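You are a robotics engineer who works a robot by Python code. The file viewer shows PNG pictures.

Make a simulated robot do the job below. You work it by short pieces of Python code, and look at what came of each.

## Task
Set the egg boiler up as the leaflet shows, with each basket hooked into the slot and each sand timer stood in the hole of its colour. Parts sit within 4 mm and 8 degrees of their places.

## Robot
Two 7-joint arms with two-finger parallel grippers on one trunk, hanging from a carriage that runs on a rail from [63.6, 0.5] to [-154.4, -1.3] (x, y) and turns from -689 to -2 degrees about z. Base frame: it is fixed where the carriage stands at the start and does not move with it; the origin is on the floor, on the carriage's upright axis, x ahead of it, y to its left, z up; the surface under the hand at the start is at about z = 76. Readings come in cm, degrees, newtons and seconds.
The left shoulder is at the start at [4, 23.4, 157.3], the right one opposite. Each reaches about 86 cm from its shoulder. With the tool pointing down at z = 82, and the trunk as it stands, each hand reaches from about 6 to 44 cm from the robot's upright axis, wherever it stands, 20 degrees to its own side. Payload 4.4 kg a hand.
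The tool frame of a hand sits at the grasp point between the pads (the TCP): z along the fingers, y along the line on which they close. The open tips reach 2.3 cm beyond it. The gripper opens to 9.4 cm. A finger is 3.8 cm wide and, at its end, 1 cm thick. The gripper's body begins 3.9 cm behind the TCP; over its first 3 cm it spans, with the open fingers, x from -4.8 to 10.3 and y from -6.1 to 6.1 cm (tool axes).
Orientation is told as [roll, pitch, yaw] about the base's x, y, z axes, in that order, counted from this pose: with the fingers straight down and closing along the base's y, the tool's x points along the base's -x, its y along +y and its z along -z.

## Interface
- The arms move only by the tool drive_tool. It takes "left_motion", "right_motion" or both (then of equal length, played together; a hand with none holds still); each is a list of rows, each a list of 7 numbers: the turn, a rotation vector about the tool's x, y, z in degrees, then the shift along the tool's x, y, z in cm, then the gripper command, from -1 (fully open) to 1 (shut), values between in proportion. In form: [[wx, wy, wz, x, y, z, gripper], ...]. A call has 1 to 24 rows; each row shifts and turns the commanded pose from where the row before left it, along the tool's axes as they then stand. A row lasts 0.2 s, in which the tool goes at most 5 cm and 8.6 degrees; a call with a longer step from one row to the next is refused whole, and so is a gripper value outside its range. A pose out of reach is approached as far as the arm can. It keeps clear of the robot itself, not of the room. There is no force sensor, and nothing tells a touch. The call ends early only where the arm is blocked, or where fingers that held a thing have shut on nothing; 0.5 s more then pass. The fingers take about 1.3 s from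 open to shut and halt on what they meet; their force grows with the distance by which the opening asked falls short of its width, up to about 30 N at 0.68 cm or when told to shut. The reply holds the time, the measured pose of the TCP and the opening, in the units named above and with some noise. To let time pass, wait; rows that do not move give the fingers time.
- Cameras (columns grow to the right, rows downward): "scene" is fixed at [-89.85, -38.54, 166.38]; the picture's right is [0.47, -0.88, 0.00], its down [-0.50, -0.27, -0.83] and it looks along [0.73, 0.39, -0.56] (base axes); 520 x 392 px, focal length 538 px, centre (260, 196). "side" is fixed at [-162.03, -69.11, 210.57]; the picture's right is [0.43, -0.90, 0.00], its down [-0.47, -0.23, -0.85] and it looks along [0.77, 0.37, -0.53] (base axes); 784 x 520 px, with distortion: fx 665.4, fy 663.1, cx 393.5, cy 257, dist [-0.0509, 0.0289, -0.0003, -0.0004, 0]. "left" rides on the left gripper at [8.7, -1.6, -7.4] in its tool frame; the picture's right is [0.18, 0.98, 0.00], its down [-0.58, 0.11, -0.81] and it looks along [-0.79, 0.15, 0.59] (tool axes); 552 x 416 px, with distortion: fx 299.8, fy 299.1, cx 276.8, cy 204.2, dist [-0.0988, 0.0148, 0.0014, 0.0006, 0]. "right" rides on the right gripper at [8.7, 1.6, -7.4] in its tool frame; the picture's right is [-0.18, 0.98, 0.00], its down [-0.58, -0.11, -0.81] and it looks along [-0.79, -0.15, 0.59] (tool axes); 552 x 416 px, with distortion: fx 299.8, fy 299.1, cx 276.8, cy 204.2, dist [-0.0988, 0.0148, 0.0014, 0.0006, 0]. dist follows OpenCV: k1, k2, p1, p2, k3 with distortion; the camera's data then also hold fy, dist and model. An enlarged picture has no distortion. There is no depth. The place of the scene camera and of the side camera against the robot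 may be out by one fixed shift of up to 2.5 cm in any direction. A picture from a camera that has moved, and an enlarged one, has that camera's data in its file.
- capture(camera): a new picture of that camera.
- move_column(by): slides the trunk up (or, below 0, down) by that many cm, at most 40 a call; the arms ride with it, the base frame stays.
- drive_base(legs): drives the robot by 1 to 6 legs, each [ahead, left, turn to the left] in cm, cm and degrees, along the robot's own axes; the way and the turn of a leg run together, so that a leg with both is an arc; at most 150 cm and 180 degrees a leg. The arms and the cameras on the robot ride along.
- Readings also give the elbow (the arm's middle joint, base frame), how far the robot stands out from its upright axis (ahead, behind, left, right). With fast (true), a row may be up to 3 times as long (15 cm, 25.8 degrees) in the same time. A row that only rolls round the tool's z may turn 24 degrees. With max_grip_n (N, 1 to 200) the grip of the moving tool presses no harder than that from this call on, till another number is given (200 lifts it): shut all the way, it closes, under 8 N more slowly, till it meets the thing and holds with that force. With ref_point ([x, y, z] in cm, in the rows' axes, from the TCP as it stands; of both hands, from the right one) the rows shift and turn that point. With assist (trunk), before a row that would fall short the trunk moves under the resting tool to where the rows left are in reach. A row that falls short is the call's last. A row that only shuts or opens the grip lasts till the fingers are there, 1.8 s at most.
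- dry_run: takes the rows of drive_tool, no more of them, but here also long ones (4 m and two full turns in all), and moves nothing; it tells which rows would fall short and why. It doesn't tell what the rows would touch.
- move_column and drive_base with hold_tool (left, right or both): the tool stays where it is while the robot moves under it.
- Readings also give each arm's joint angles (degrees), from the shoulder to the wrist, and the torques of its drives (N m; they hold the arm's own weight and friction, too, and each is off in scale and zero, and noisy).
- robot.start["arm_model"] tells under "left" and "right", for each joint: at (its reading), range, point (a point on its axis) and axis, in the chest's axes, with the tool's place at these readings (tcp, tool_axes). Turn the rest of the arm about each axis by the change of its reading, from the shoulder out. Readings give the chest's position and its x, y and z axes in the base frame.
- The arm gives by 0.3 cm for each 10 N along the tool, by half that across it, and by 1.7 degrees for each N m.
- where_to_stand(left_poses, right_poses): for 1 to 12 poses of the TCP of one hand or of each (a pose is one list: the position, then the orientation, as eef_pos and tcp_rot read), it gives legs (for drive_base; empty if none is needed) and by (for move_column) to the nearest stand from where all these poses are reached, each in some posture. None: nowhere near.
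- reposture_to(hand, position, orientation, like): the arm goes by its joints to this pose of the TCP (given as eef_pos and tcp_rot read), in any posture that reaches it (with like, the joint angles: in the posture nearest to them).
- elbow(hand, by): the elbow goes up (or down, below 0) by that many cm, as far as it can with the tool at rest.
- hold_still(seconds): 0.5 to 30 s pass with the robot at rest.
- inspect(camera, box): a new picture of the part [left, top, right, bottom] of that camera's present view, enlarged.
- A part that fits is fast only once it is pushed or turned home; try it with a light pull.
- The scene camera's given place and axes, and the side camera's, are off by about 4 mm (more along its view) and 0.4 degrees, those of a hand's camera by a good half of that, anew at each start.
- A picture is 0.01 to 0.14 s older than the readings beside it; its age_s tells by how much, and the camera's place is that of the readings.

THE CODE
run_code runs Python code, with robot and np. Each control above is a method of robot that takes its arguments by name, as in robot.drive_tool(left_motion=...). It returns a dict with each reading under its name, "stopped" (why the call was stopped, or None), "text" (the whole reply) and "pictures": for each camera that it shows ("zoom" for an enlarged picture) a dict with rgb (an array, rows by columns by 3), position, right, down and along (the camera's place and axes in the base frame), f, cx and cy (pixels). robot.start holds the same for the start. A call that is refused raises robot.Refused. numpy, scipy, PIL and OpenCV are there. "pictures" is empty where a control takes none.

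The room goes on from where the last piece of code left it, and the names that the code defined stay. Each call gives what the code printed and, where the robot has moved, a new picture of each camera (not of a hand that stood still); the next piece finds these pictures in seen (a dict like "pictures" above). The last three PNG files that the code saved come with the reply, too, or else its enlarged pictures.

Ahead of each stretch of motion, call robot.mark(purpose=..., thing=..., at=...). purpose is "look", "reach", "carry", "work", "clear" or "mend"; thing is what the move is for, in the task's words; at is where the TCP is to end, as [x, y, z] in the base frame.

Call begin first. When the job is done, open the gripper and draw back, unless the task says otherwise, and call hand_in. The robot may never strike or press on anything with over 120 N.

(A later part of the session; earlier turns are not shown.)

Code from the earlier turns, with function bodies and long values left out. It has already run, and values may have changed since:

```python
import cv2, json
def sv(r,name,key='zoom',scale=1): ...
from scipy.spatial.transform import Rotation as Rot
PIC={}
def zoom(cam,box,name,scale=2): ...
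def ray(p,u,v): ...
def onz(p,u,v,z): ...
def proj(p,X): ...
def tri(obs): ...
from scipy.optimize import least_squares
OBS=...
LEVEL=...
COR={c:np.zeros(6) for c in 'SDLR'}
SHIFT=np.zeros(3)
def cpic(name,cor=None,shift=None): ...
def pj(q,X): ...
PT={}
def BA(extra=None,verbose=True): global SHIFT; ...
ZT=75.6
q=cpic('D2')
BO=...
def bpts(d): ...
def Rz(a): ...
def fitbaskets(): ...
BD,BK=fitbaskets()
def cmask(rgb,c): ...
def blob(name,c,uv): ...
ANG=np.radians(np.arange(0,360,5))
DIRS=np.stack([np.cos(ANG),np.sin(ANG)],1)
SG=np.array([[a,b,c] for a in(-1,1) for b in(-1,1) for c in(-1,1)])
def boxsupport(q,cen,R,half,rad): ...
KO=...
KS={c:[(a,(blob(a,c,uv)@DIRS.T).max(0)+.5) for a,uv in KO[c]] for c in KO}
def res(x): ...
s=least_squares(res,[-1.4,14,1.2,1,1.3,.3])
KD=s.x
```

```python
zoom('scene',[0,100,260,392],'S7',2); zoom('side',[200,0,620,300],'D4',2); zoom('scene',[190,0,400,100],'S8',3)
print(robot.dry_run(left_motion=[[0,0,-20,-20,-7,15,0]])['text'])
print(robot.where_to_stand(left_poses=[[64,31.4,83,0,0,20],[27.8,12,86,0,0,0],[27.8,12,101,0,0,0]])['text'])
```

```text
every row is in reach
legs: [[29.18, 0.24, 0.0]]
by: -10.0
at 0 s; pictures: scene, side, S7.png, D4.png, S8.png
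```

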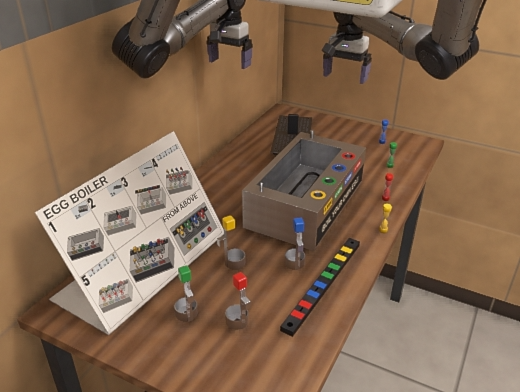

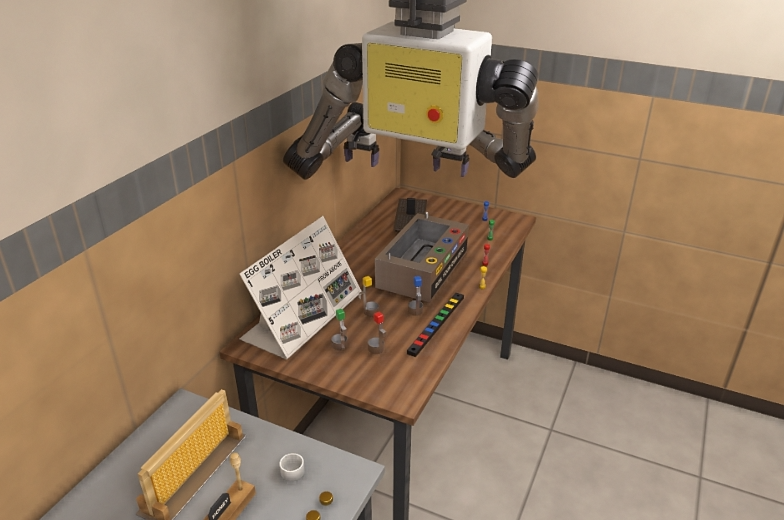

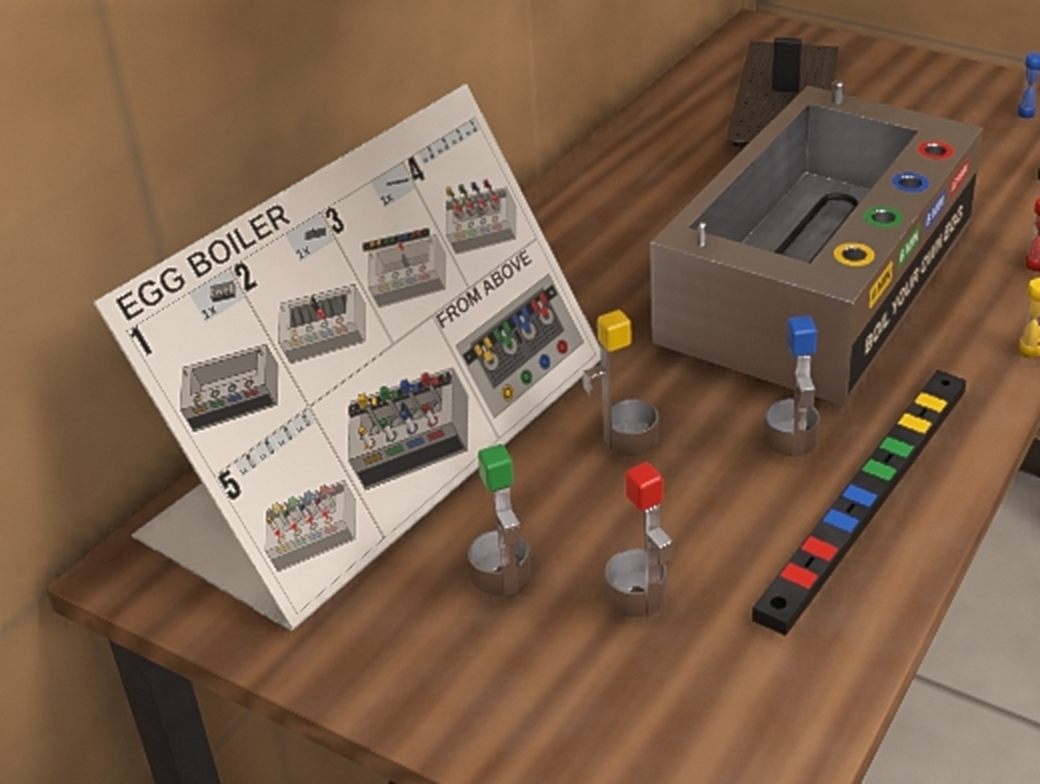

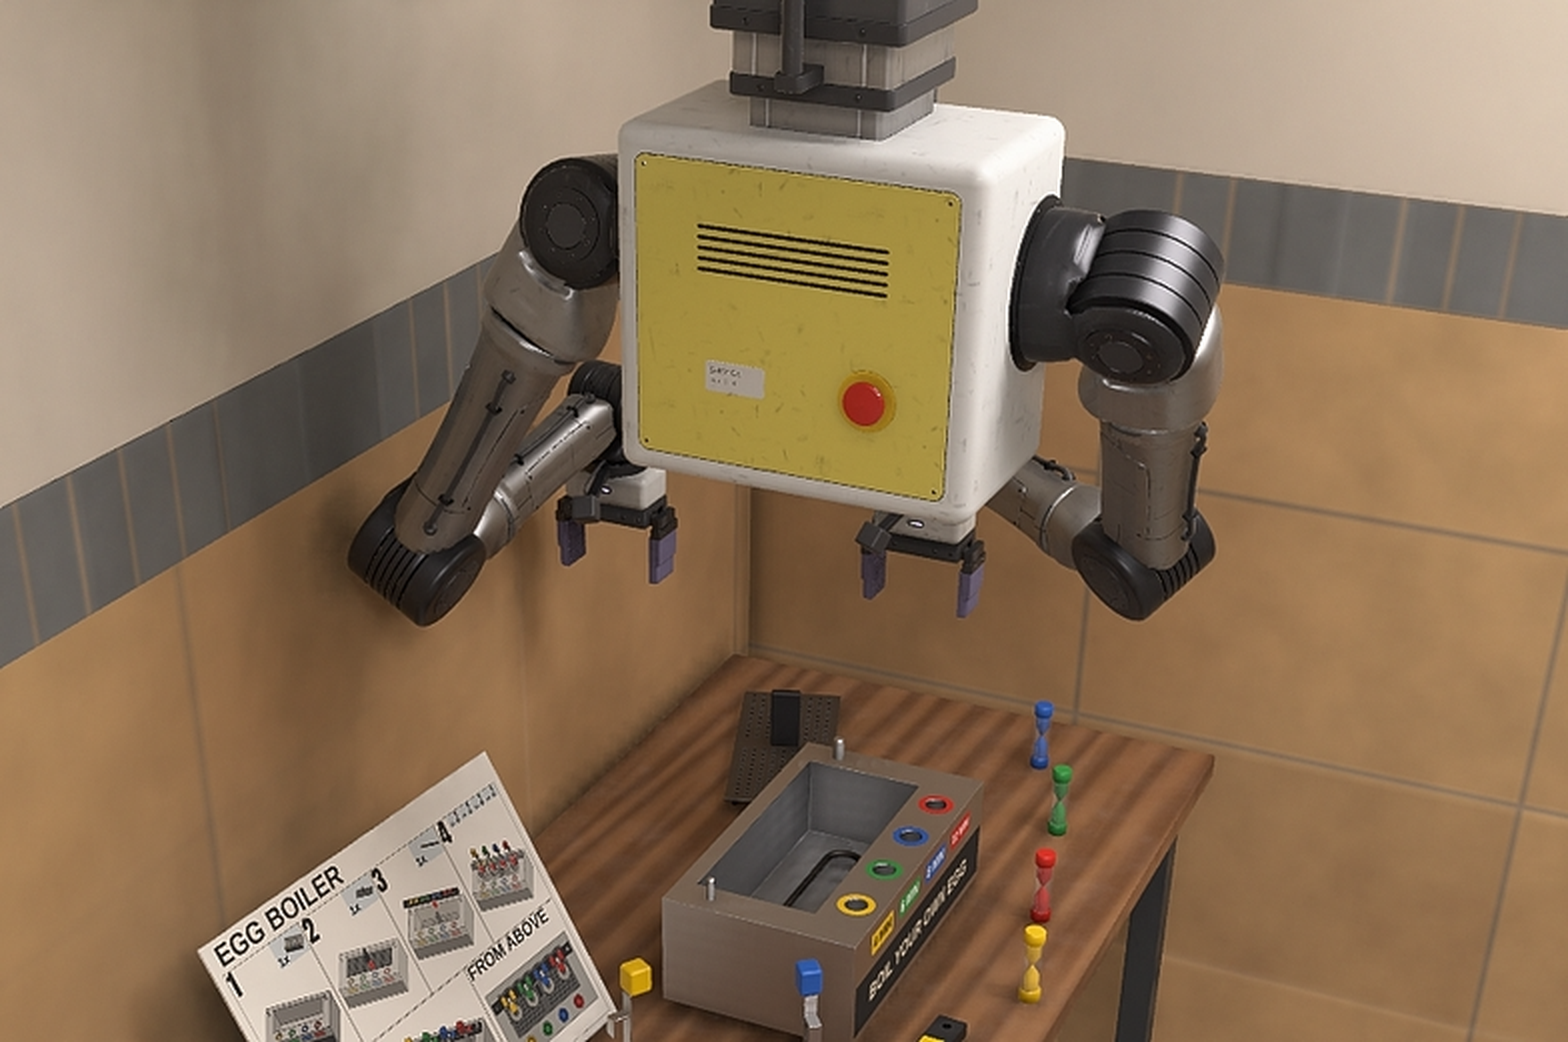

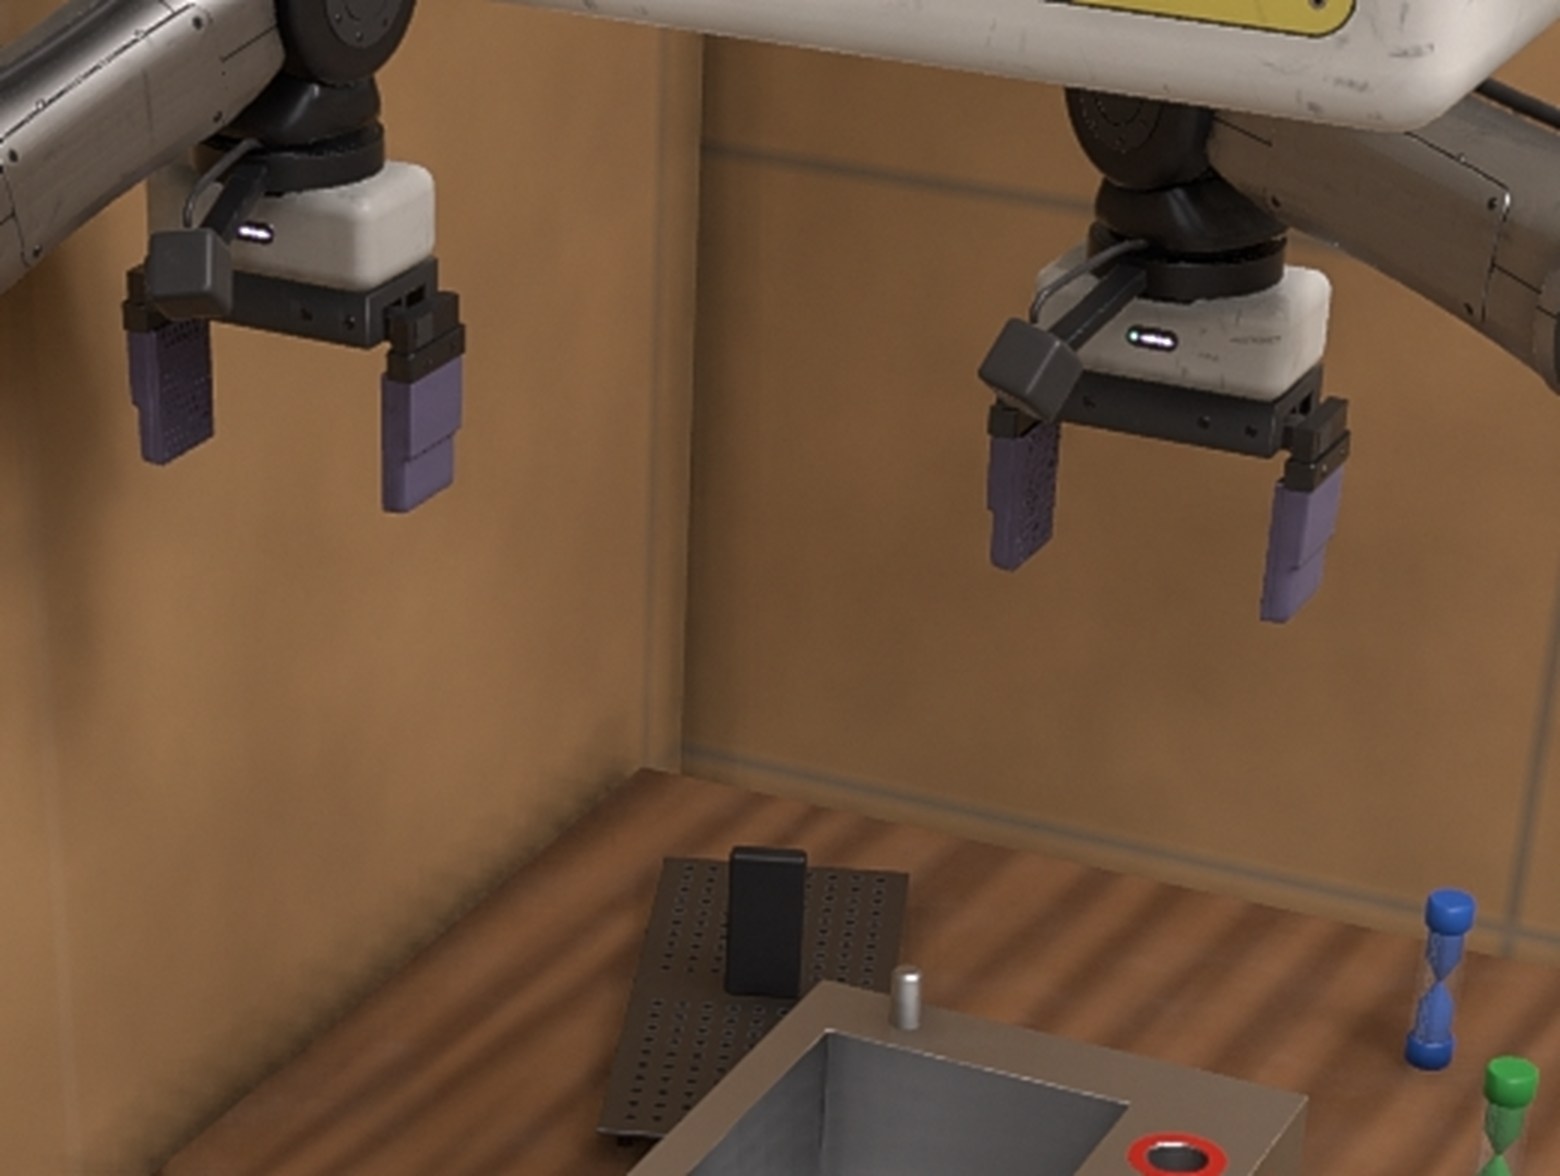

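```python
AM=robot.start['arm_model']
def fk(h,q):
    m=AM[h]; R=np.eye(3); t=np.zeros(3); pts=[]; axs=[]
    for i in range(7):
        p=np.array(m['point'][i]); a=np.array(m['axis'][i]); a=a/np.linalg.norm(a)
        pts.append(R@p+t); axs.append(R@a)
        Ri=Rot.from_rotvec(a*np.radians(q[i]-m['at'][i])).as_matrix()
        t=R@(p-Ri@p)+t; R=R@Ri
    return R@np.array(m['tcp'])+t, R@np.array(m['tool_axes']).T, np.array(pts), np.array(axs)
R0=np.diag([-1.,1,-1])
def Rtool(rpy): return Rot.from_euler('xyz',rpy,degrees=True).as_matrix()@R0
def rpy_of(R): return Rot.from_matrix(R@R0).as_euler('xyz',degrees=True)
def ik(h,p,R,q0,it=60):
    q=np.array(q0,float); rg=np.array(AM[h]['range'])
    for _ in range(it):
        t,Rc,pts,axs=fk(h,q)
        e=np.r_[p-t,30*Rot.from_matrix(R@Rc.T).as_rotvec()]
        if np.linalg.norm(e)<1e-3: break
        J=np.r_[np.cross(axs,t-pts).T,30*axs.T]
        e=e*min(1,3/np.linalg.norm(e))
        q=np.clip(q+np.degrees(J.T@np.linalg.solve(J@J.T+1*np.eye(6),e)),rg[:,0]+2,rg[:,1]-2)
    return q,np.linalg.norm(e),fk(h,q)[2][3]
q=cpic('S7')
a=onz(q,291,630,ZT); b=onz(q,610,366,ZT); print('leaflet bottom',a,b,'foot',onz(q,133,537,ZT))
u=(b-a)/np.linalg.norm(b-a)
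for uv,o in (((95,303),a),((465,85),b)):
    c,d=ray(q,*uv); print(c+d*((o-c)@u)/(d@u))
print('table corner',onz(q,49,586,ZT))
# tray
Yc=np.mean([PT[n] for n in ['Y_mm','Y_mp','Y_pp','Y_pm']],0); d=PT['Y_pp']+PT['Y_pm']-PT['Y_mm']-PT['Y_mp']; print('tray',Yc,np.degrees(np.arctan2(d[1],d[0])),np.linalg.norm(d)/2,np.linalg.norm(PT['Y_mm']-PT['Y_mp']))
print('handle top',tri([(cpic('S1'),371,194),(cpic('L0'),853,670),(cpic('R0b'),670,493),(cpic('D1'),255,261)]))
print('handle w',onz(cpic('S1'),303,195,84.7),onz(cpic('S1'),438,203,84.7))
ql=np.array(robot.start['left_joint angles']); qr=np.array(robot.start['right_joint angles'])
for cx,cz in ((10,145),(15,147),(0,135),(20,147)):
    C=np.array([cx,0,cz]); q=ql; print('chest',C)
    for p,y in (((64,31.4,95),-70),((64,31.4,83),-70),((64,31.4,101),-70),((27.8,12,101),-90),((27.8,12,87),-90)):
        q,e,el=ik('left',np.array(p)-C,Rtool([0,0,y]),q); print(p,q,round(e,2),el+C)
```

```text
leaflet bottom [-36.32  27.56  75.6 ] [ 4.94 22.65 75.6 ] foot [-34.84  46.45  75.6 ]
[-34.45  43.19 101.34]
[  6.88  38.94 101.96]
table corner [-42.23  48.3   75.6 ]
tray [64.12 31.4  76.97] 20.316451213642857 28.21323592284174 12.305686892919129
handle top (array([64.11, 31.4 , 84.33]), [0.02, 0.05, 0.07, 0.03])
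handle w [62.5  32.63 84.7 ] [63.79 29.3  84.7 ]
chest [ 10   0 145]
(64, 31.4, 95) [ 27.9   26.16 -29.94  70.37  34.93 -86.12 -54.08] 0.0 [ 32.45  38.55 115.96]
(64, 31.4, 83) [ 32.62  16.5  -32.2   37.75  32.99 -64.08 -64.37] 0.0 [ 35.84  32.48 115.79]
(64, 31.4, 101) [ 28.71  28.88 -28.27  79.9   37.07 -94.84 -51.05] 0.0 [ 32.51  40.23 116.94]
(27.8, 12, 101) [  -7.72   29.32  -52.32  134.62   11.42 -105.97  -29.7 ] 0.0 [ 11.35  39.62 111.19]
(27.8, 12, 87) [ -9.06  27.74 -54.49 109.92   8.07 -81.96 -32.42] 0.0 [ 10.39  38.62 110.82]
chest [ 15   0 147]
(64, 31.4, 95) [ 19.85  28.94 -29.    79.05  34.38 -85.34 -51.  ] 0.0 [ 32.95  40.24 116.42]
(64, 31.4, 83) [ 23.59  20.05 -31.81  49.91  31.8  -65.11 -59.98] 0.0 [ 35.74  34.73 115.31]
(64, 31.4, 101) [ 20.52  31.73 -27.07  88.63  36.84 -93.96 -47.96] 0.0 [ 33.04  41.92 117.45]
(27.8, 12, 101) [ -15.82   30.51  -54.41  134.56    3.66 -100.7   -29.48] 0.0 [ 11.61  40.26 114.22]
(27.8, 12, 87) [-15.01  27.85 -55.44 108.55   2.52 -77.3  -30.69] 0.0 [ 11.83  38.66 113.4 ]
chest [  0   0 135]
(64, 31.4, 95) [ 46.66  21.5  -31.4   54.9   36.44 -91.92 -59.29] 0.0 [ 31.61  35.65 112.62]
(64, 31.4, 83) [ 55.12   9.1  -32.63  10.26  35.29 -63.79 -73.89] 0.04 [ 36.06  27.7  115.87]
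(64, 31.4, 101) [ 168.    145.     96.41    4.     82.79  -90.86 -170.  ] 3.0 [ -2.4   42.37 103.18]
(27.8, 12, 101) [ 168.    145.    111.36    4.     89.42  -81.15 -170.  ] 3.0 [ -1.6   42.53 103.13]
(27.8, 12, 87) [ 168.    145.    122.08    4.     90.17  -74.65 -170.  ] 3.0 [ -1.06  42.75 103.17]
chest [ 20   0 147]
(64, 31.4, 95) [ 12.08  32.3  -27.48  89.38  34.15 -86.31 -47.36] 0.0 [ 33.5   42.23 115.88]
(64, 31.4, 83) [ 14.76  24.22 -30.92  63.6   30.61 -67.73 -55.14] 0.0 [ 35.46  37.34 114.03]
(64, 31.4, 101) [ 12.85  35.01 -25.23  98.62  37.08 -94.76 -44.37] 0.0 [ 33.75  43.83 116.99]
(27.8, 12, 101) [-23.42  31.52 -56.59 136.36  -3.91 -97.97 -28.61] 0.0 [ 12.35  40.79 115.77]
(27.8, 12, 87) [-20.93  28.65 -56.49 110.04  -2.99 -75.21 -28.26] 0.0 [ 13.43  39.11 114.52]
at 0 s; pictures: none, as the robot has not moved
```

```python
ST=dict(robot.start); LOG=[]
def upd(r):
    global ST
    ST={**ST,**{k:v for k,v in r.items() if k!='pictures'}}; LOG.append(ST); return r
def pose(h): return np.array(ST[h+'_eef_pos'],float),np.array(ST[h+'_tcp_rot'],float)
def show(*hs):
    print('t',ST['time'],'stopped',ST['stopped'],'chest',ST['chest position'],'out',ST['stands out'],'base',ST['robot x, y, heading'])
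    for h in hs or ('left',): print(h,ST[h+'_eef_pos'],ST[h+'_tcp_rot'],'w',ST[h+'_width'],'q',ST[h+'_joint angles'],'elb',ST[h+'_elbow'],'tq',ST[h+'_joint torques'])
GR={'left':-1.,'right':-1.}; YAW={'left':0.,'right':0.}
gw=lambda w: float(np.clip(1-2*w/9.4,-1,1))
def cur(h):
    p,r=pose(h); r[2]+=360*round((YAW[h]-r[2])/360); return np.r_[p,r]
def plan(start,wps,v=4.0,w=8.0,n=None,blend=0.35):
    # wps: list of [x,y,z,roll,pitch,yaw]; corners rounded, eased ends
    P=np.array([start]+[list(a) for a in wps],float)
    cost=lambda d: np.maximum(np.linalg.norm(d[...,:3],axis=-1)/v,np.linalg.norm(d[...,3:],axis=-1)/w)
    D=[P[0]]
    for i in range(1,len(P)-1):
        la,lb=np.linalg.norm((P[i]-P[i-1])[:3])+1e-6,np.linalg.norm((P[i+1]-P[i])[:3])+1e-6; l=blend*min(la,lb)
        a=P[i]+(P[i-1]-P[i])*l/la; b=P[i]+(P[i+1]-P[i])*l/lb
        for t in np.linspace(0,1,12): D.append((1-t)**2*a+2*t*(1-t)*P[i]+t*t*b)
    D.append(P[-1]); D=np.array(D); s=np.r_[0,np.cumsum(cost(np.diff(D,axis=0))+1e-9)]
    def prof(n): 
        k=np.arange(n); return np.minimum(1,np.minimum((k+1)/2.0,(n-k)/2.5))
    if n is None:
        n=1
        while prof(n).sum()<s[-1]: n+=1
    u=np.r_[0,np.cumsum(prof(n))]; u=u/u[-1]*s[-1]
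    return np.stack([np.interp(u,s,D[:,j]) for j in range(6)],1)
def rows_of(T,g):
    out=[]
    for i in range(1,len(T)):
        Ra,Rb=Rtool(T[i-1,3:]),Rtool(T[i,3:])
        out.append([*np.degrees(Rot.from_matrix(Ra.T@Rb).as_rotvec()),*(Ra.T@(T[i,:3]-T[i-1,:3])),g if np.isscalar(g) else g[i-1]])
    return [[float(x) for x in r] for r in out]
def sim(h,T,C=None,q=None,every=3):
    C=np.array(ST['chest position'] if C is None else C,float); q=np.array(ST[h+'_joint angles'] if q is None else q,float)
    for i,t in enumerate(T):
        q,e,el=ik(h,t[:3]-C,Rtool(t[3:]),q)
        if i%every==0 or i==len(T)-1: print(i,t[[0,1,2,5]].round(1),q.round(0),round(e,2),(el+C).round(1))
    return q
def go(h,wps,width=None,other=None,**kw):
    if width is not None: GR[h]=gw(width)
    T=plan(cur(h),wps,**kw); R={h:rows_of(T,GR[h])}
    if other:
        o,ow=other; To=plan(cur(o),ow,n=len(T)-1); R[o]=rows_of(To,GR[o]); YAW[o]=To[-1,5]
    n=len(T)-1; k=-(-n//24); m=-(-n//k)
    for i in range(0,n,m):
        r=upd(robot.drive_tool(**{a+'_motion':R[a][i:i+m] for a in R})); YAW[h]=T[min(n,i+m),5]
        if r['stopped']: print('STOPPED',r['text']); break
    show(*R); return r
def grip(h,width,**kw):
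    GR[h]=gw(width); r=upd(robot.drive_tool(**{h+'_motion':[[0,0,0,0,0,0,GR[h]]]},**kw)); show(h); return r
o,d=ray(cpic('D4'),800,492); print('trunk bottom',o+d*(-7-o[0])/d[0])
for y in (-69.7,110.3):
    print(y); q=sim('left',plan([53.4,38.2,108.6,0,0,0],[[64.1,31.4,93,0,0,y],[64.1,31.4,82.6,0,0,y]]),C=[20,0,152],every=5)
    q=sim('left',plan([64.1,31.4,82.6,0,0,y],[[64.1,31.4,88,0,0,y],[64.5,24,100,0,0,y-5],[64.8,12,100,0,0,y-20]]),C=[20,0,152],q=q,every=2)
sim('right',plan([64.2,7.8,106.6,0,0,0],[[64,-16,110,0,0,90]]),C=[20,0,152])
```

```text
trunk bottom [ -7.    -0.88 141.5 ]
-69.7
0 [ 53.4  38.2 108.6   0. ] [ -10.   29.    4.  116.   30. -104.    9.] 0.0 [ 21.4  41.9 119.4]
5 [ 58.5  34.9 101.1 -33.5] [ -0.  32. -13.  99.  31. -91. -17.] 0.0 [ 26.8  42.4 119.7]
10 [ 64.   31.5  90.8 -69.2] [ 13.  26. -30.  71.  31. -73. -52.] 0.0 [ 34.6  38.7 119.3]
13 [ 64.1  31.4  82.6 -69.7] [ 19.  18. -32.  45.  31. -57. -61.] 0.0 [ 38.4  33.8 118.9]
0 [ 64.1  31.4  82.6 -69.7] [ 19.  18. -32.  45.  31. -57. -61.] 0.0 [ 38.4  33.8 118.9]
2 [ 64.1  30.9  88.5 -70. ] [ 15.  24. -31.  65.  30. -69. -54.] 0.0 [ 35.4  37.3 119. ]
4 [ 64.3  26.9  95.4 -72.8] [ 14.  26. -32.  81.  29. -81. -49.] 0.0 [ 34.7  38.4 119.2]
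6 [ 64.6  20.8  99.9 -78.8] [ 16.  23. -35.  90.  28. -90. -47.] 0.0 [ 36.1  36.6 119. ]
8 [ 64.8  13.6 100.  -87.7] [ 19.  17. -41.  87.  25. -91. -50.] 0.0 [ 38.3  32.6 118.5]
9 [ 64.8  12.  100.  -89.7] [ 20.  16. -43.  86.  25. -91. -50.] 0.0 [ 38.7  31.6 118.4]
110.3
0 [ 53.4  38.2 108.6   0. ] [ -10.   29.    4.  116.   30. -104.    9.] 0.0 [ 21.4  41.9 119.4]
5 [ 56.7  36.1 103.8  34. ] [  -5.   17.    6.  106.   18. -102.   33.] 0.0 [ 24.3  34.6 116.1]
10 [60.4 33.8 98.4 71.9] [  2.   5.  12.  92.   4. -95.  60.] 0.0 [ 28.4  27.  114.9]
15 [ 64.   31.5  90.9 109.3] [ 11.  -4.  20.  71.  -7. -80.  91.] 0.0 [ 33.9  22.  115.8]
18 [ 64.1  31.4  82.6 110.3] [ 17.  -1.  21.  45.  -8. -61.  94.] 0.0 [ 38.   24.2 117.1]
0 [ 64.1  31.4  82.6 110.3] [ 17.  -1.  21.  45.  -8. -61.  94.] 0.0 [ 38.   24.2 117.1]
2 [ 64.1  30.9  88.5 110. ] [ 12.  -4.  21.  65.  -8. -75.  92.] 0.0 [ 34.7  22.1 116. ]
4 [ 64.3  26.9  95.4 107.2] [  9.  -8.  17.  81. -11. -88.  92.] 0.0 [ 32.9  18.8 115.8]
6 [ 64.6  20.8  99.9 101.2] [  8. -13.  11.  90. -14. -95.  91.] 0.0 [ 32.3  15.6 116.2]
8 [ 64.8  13.6 100.   92.3] [  8. -17.   4.  87. -17. -94.  89.] 0.0 [ 32.1  12.9 116.8]
9 [ 64.8  12.  100.   90.3] [  8. -17.   2.  86. -18. -94.  89.] 0.0 [ 32.1  12.3 117. ]
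0 [ 64.2   7.8 106.6   0. ] [ 35.  -1. -62.  77.  30. -96.  60.] 0.0 [ 46.7 -19.8 122.2]
3 [ 64.2   2.7 107.3  19.2] [ 37.   7. -64.  85.  36. -96.  43.] 0.0 [ 47.5 -25.4 122.7]
6 [ 64.1  -3.4 108.2  42.3] [ 39.  17. -67.  93.  42. -94.  22.] 0.0 [ 48.  -31.9 124.4]
9 [ 64.1  -9.5 109.1  65.4] [ 42.  27. -70.  99.  48. -91.  -1.] 0.0 [ 47.9 -37.9 126.9]
12 [ 64.  -15.2 109.9  86.9] [ 45.  36. -73. 104.  53. -87. -24.] 0.0 [ 47.2 -43.  129.8]
13 [ 64. -16. 110.  90.] [ 45.  37. -73. 104.  53. -86. -27.] 0.0 [ 47.  -43.6 130.2]
at 0 s; pictures: none, as the robot has not moved
```

```python
robot.mark(purpose='reach',thing='perforated tray',at=[64.1,31.4,82.7])
r=upd(robot.drive_base(legs=[[21,0.17,0]])); show('left','right')
r=upd(robot.move_column(by=-5.5)); show('left','right')
```

```text
t 1.9 stopped None chest [21.29, 0.18, 157.31] out [49.4, 9.4, 49.1, 30.1] base [21.5, 0.11, -0.0]
left [54.53, 38.42, 113.85] [0.0, 0.1, 0.2] w 9.42 q [-10.1, 29.2, 3.9, 115.9, 30.5, -104.4, 9.5] elb [22.62, 41.95, 124.73] tq [5.16, 10.09, 5.43, 4.56, 0.0, 0.1, -0.03]
right [65.5, 8.11, 111.78] [0.0, -0.1, 0.2] w 9.39 q [35.0, -1.4, -61.8, 77.1, 29.9, -95.7, 60.3] elb [47.8, -19.27, 127.43] tq [17.47, -5.58, 3.77, 5.41, 0.0, 0.06, -0.12]
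t 3.1 stopped None chest [21.31, 0.19, 151.71] out [49.5, 9.4, 49.1, 30.1] base [20.95, 0.18, -0.0]
left [54.54, 38.53, 108.48] [0.0, 0.1, 0.2] w 9.42 q [-10.0, 29.1, 4.0, 115.9, 30.4, -104.4, 9.4] elb [22.85, 41.95, 119.26] tq [5.02, 9.79, 5.16, 4.28, -0.09, 0.14, -0.05]
right [65.51, 8.07, 106.37] [0.0, -0.1, 0.2] w 9.39 q [35.0, -1.4, -61.8, 77.1, 29.9, -95.6, 60.3] elb [47.96, -19.57, 122.15] tq [16.62, -6.29, 3.49, 5.22, -0.02, 0.17, -0.11]
at 3 s; pictures: scene, right, left, side
```

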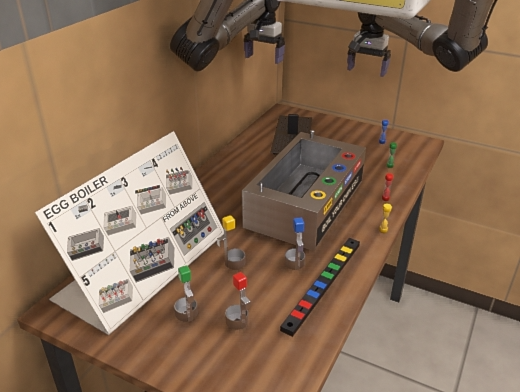

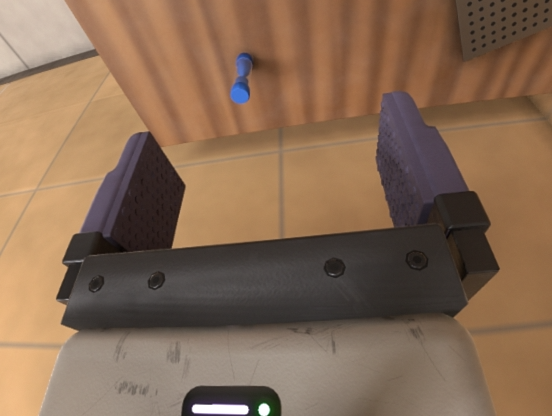

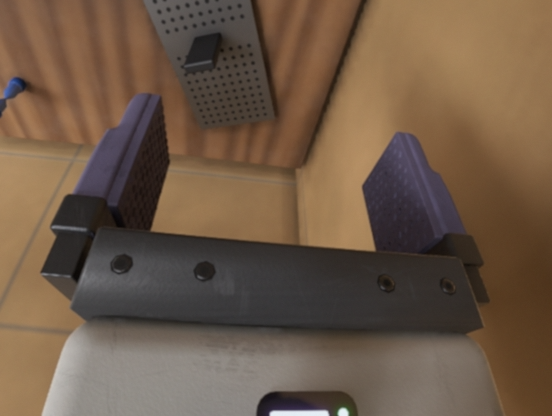

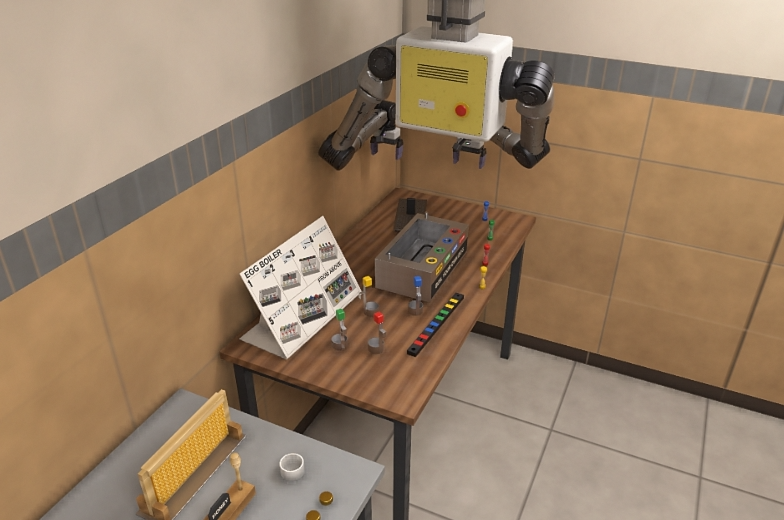

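```python
zoom('left',[0,0,330,200],'L1'); zoom('right',[130,0,552,200],'R1')
r=go('left',[[60,33,101,0,0,-20],[64.1,31.4,90,0,0,-69.7]],width=4.5,other=('right',[[65,-16,110,0,0,90]]))
zoom('left',[0,0,552,230],'L2',3)
```

```text
Traceback (most recent call last):
  File "code14", line 3, in <module>
    r=go('left',[[60,33,101,0,0,-20],[64.1,31.4,90,0,0,-69.7]],width=4.5,other=('right',[[65,-16,110,0,0,90]]))
  File "code12", line 50, in go
    r=upd(robot.drive_tool(**{a+'_motion':R[a][i:i+m] for a in R})); YAW[h]=T[min(n,i+m),5]
          ~~~~~~~~~~~~~~~~^^^^^^^^^^^^^^^^^^^^^^^^^^^^^^^^^^^^^^^^
Refused: row 2 steps farther than a row can; nothing moved
at 3 s; pictures: scene, side, L1.png, R1.png
```

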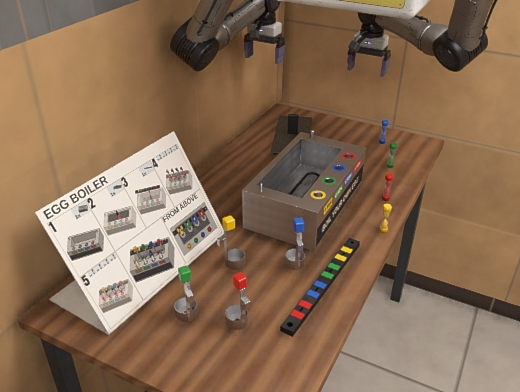

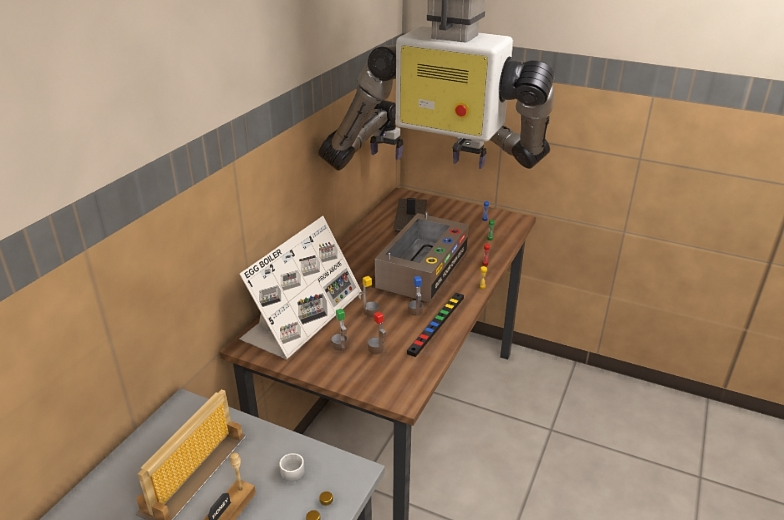

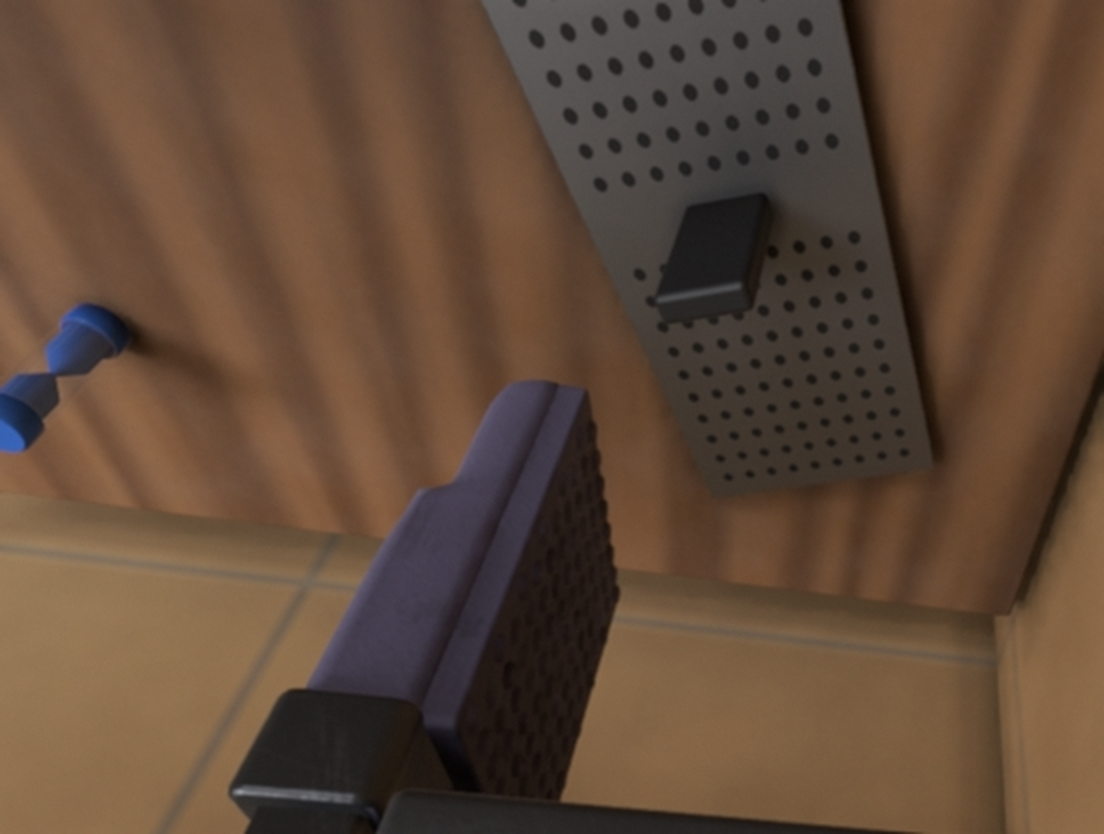

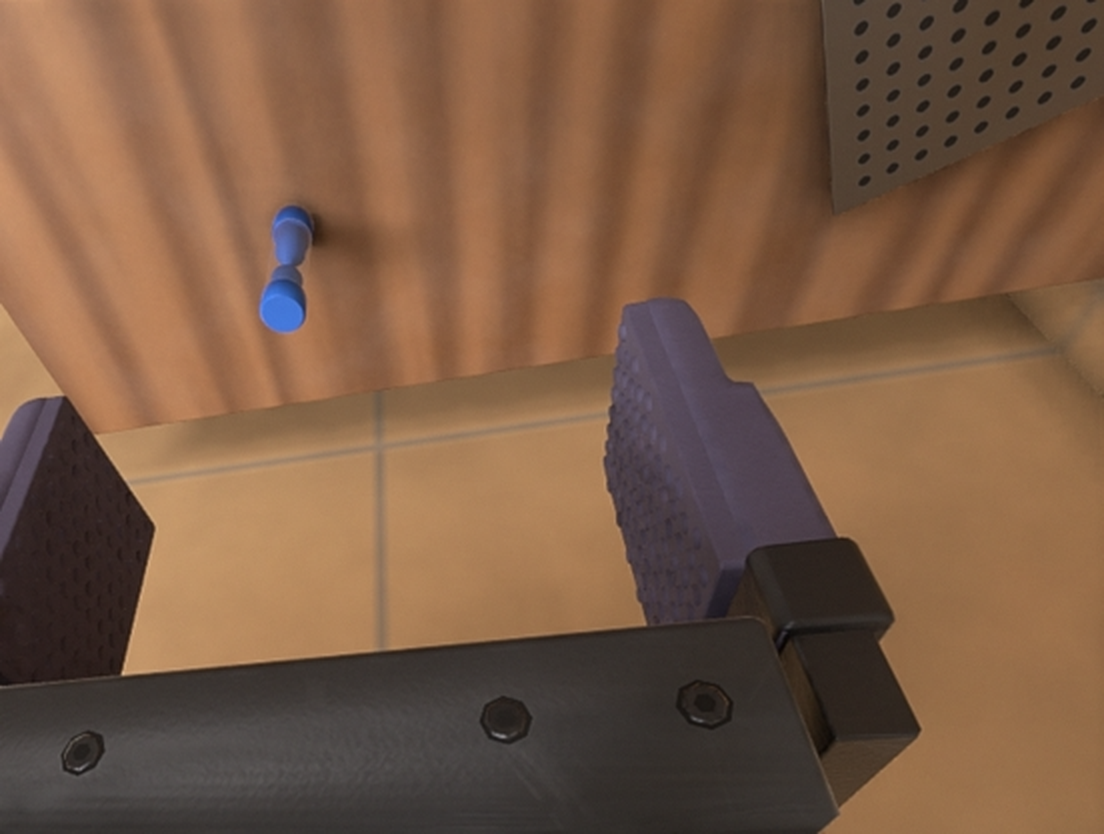

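```python
def go(h,wps,width=None,other=None,**kw):
    if width is not None: GR[h]=gw(width)
    T=plan(cur(h),wps,**kw); R={}
    if other:
        o,ow=other; n=max(len(T),len(plan(cur(o),ow)))-1
        T=plan(cur(h),wps,**{**kw,'n':n}); To=plan(cur(o),ow,n=n); R[o]=rows_of(To,GR[o])
    R[h]=rows_of(T,GR[h])
    n=len(T)-1; k=-(-n//24); m=-(-n//k)
    for i in range(0,n,m):
        r=upd(robot.drive_tool(**{a+'_motion':R[a][i:i+m] for a in R})); YAW[h]=T[min(n,i+m),5]
        if other: YAW[o]=To[min(n,i+m),5]
        if r['stopped']: print('STOPPED',r['text']); break
    show(*R); return r
r=go('left',[[60,33,101,0,0,-20],[64.1,31.4,90,0,0,-69.7]],width=4.5,other=('right',[[65,-16,110,0,0,90]]))
zoom('left',[0,0,552,230],'L2',3); zoom('right',[0,0,552,260],'R2',3)
```

```text
t 6.2 stopped None chest [21.3, 0.19, 151.71] out [49.8, 9.4, 46.9, 51.3] base [20.95, 0.18, -0.0]
right [65.06, -15.78, 109.84] [0.0, 0.2, 90.2] w 9.39 q [44.0, 37.4, -72.5, 104.6, 52.6, -87.0, -27.5] elb [48.43, -43.57, 129.82] tq [17.72, 3.53, 6.58, 3.16, 0.05, -0.05, -0.01]
left [64.01, 31.3, 89.94] [-0.2, 0.1, -69.6] w 4.45 q [12.4, 26.9, -31.5, 71.9, 31.1, -71.7, -51.2] elb [35.17, 39.22, 118.93] tq [10.94, 7.36, 5.4, 3.73, -0.09, 0.08, 0.07]
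at 6 s; pictures: scene, right, left, side, L2.png, R2.png
```

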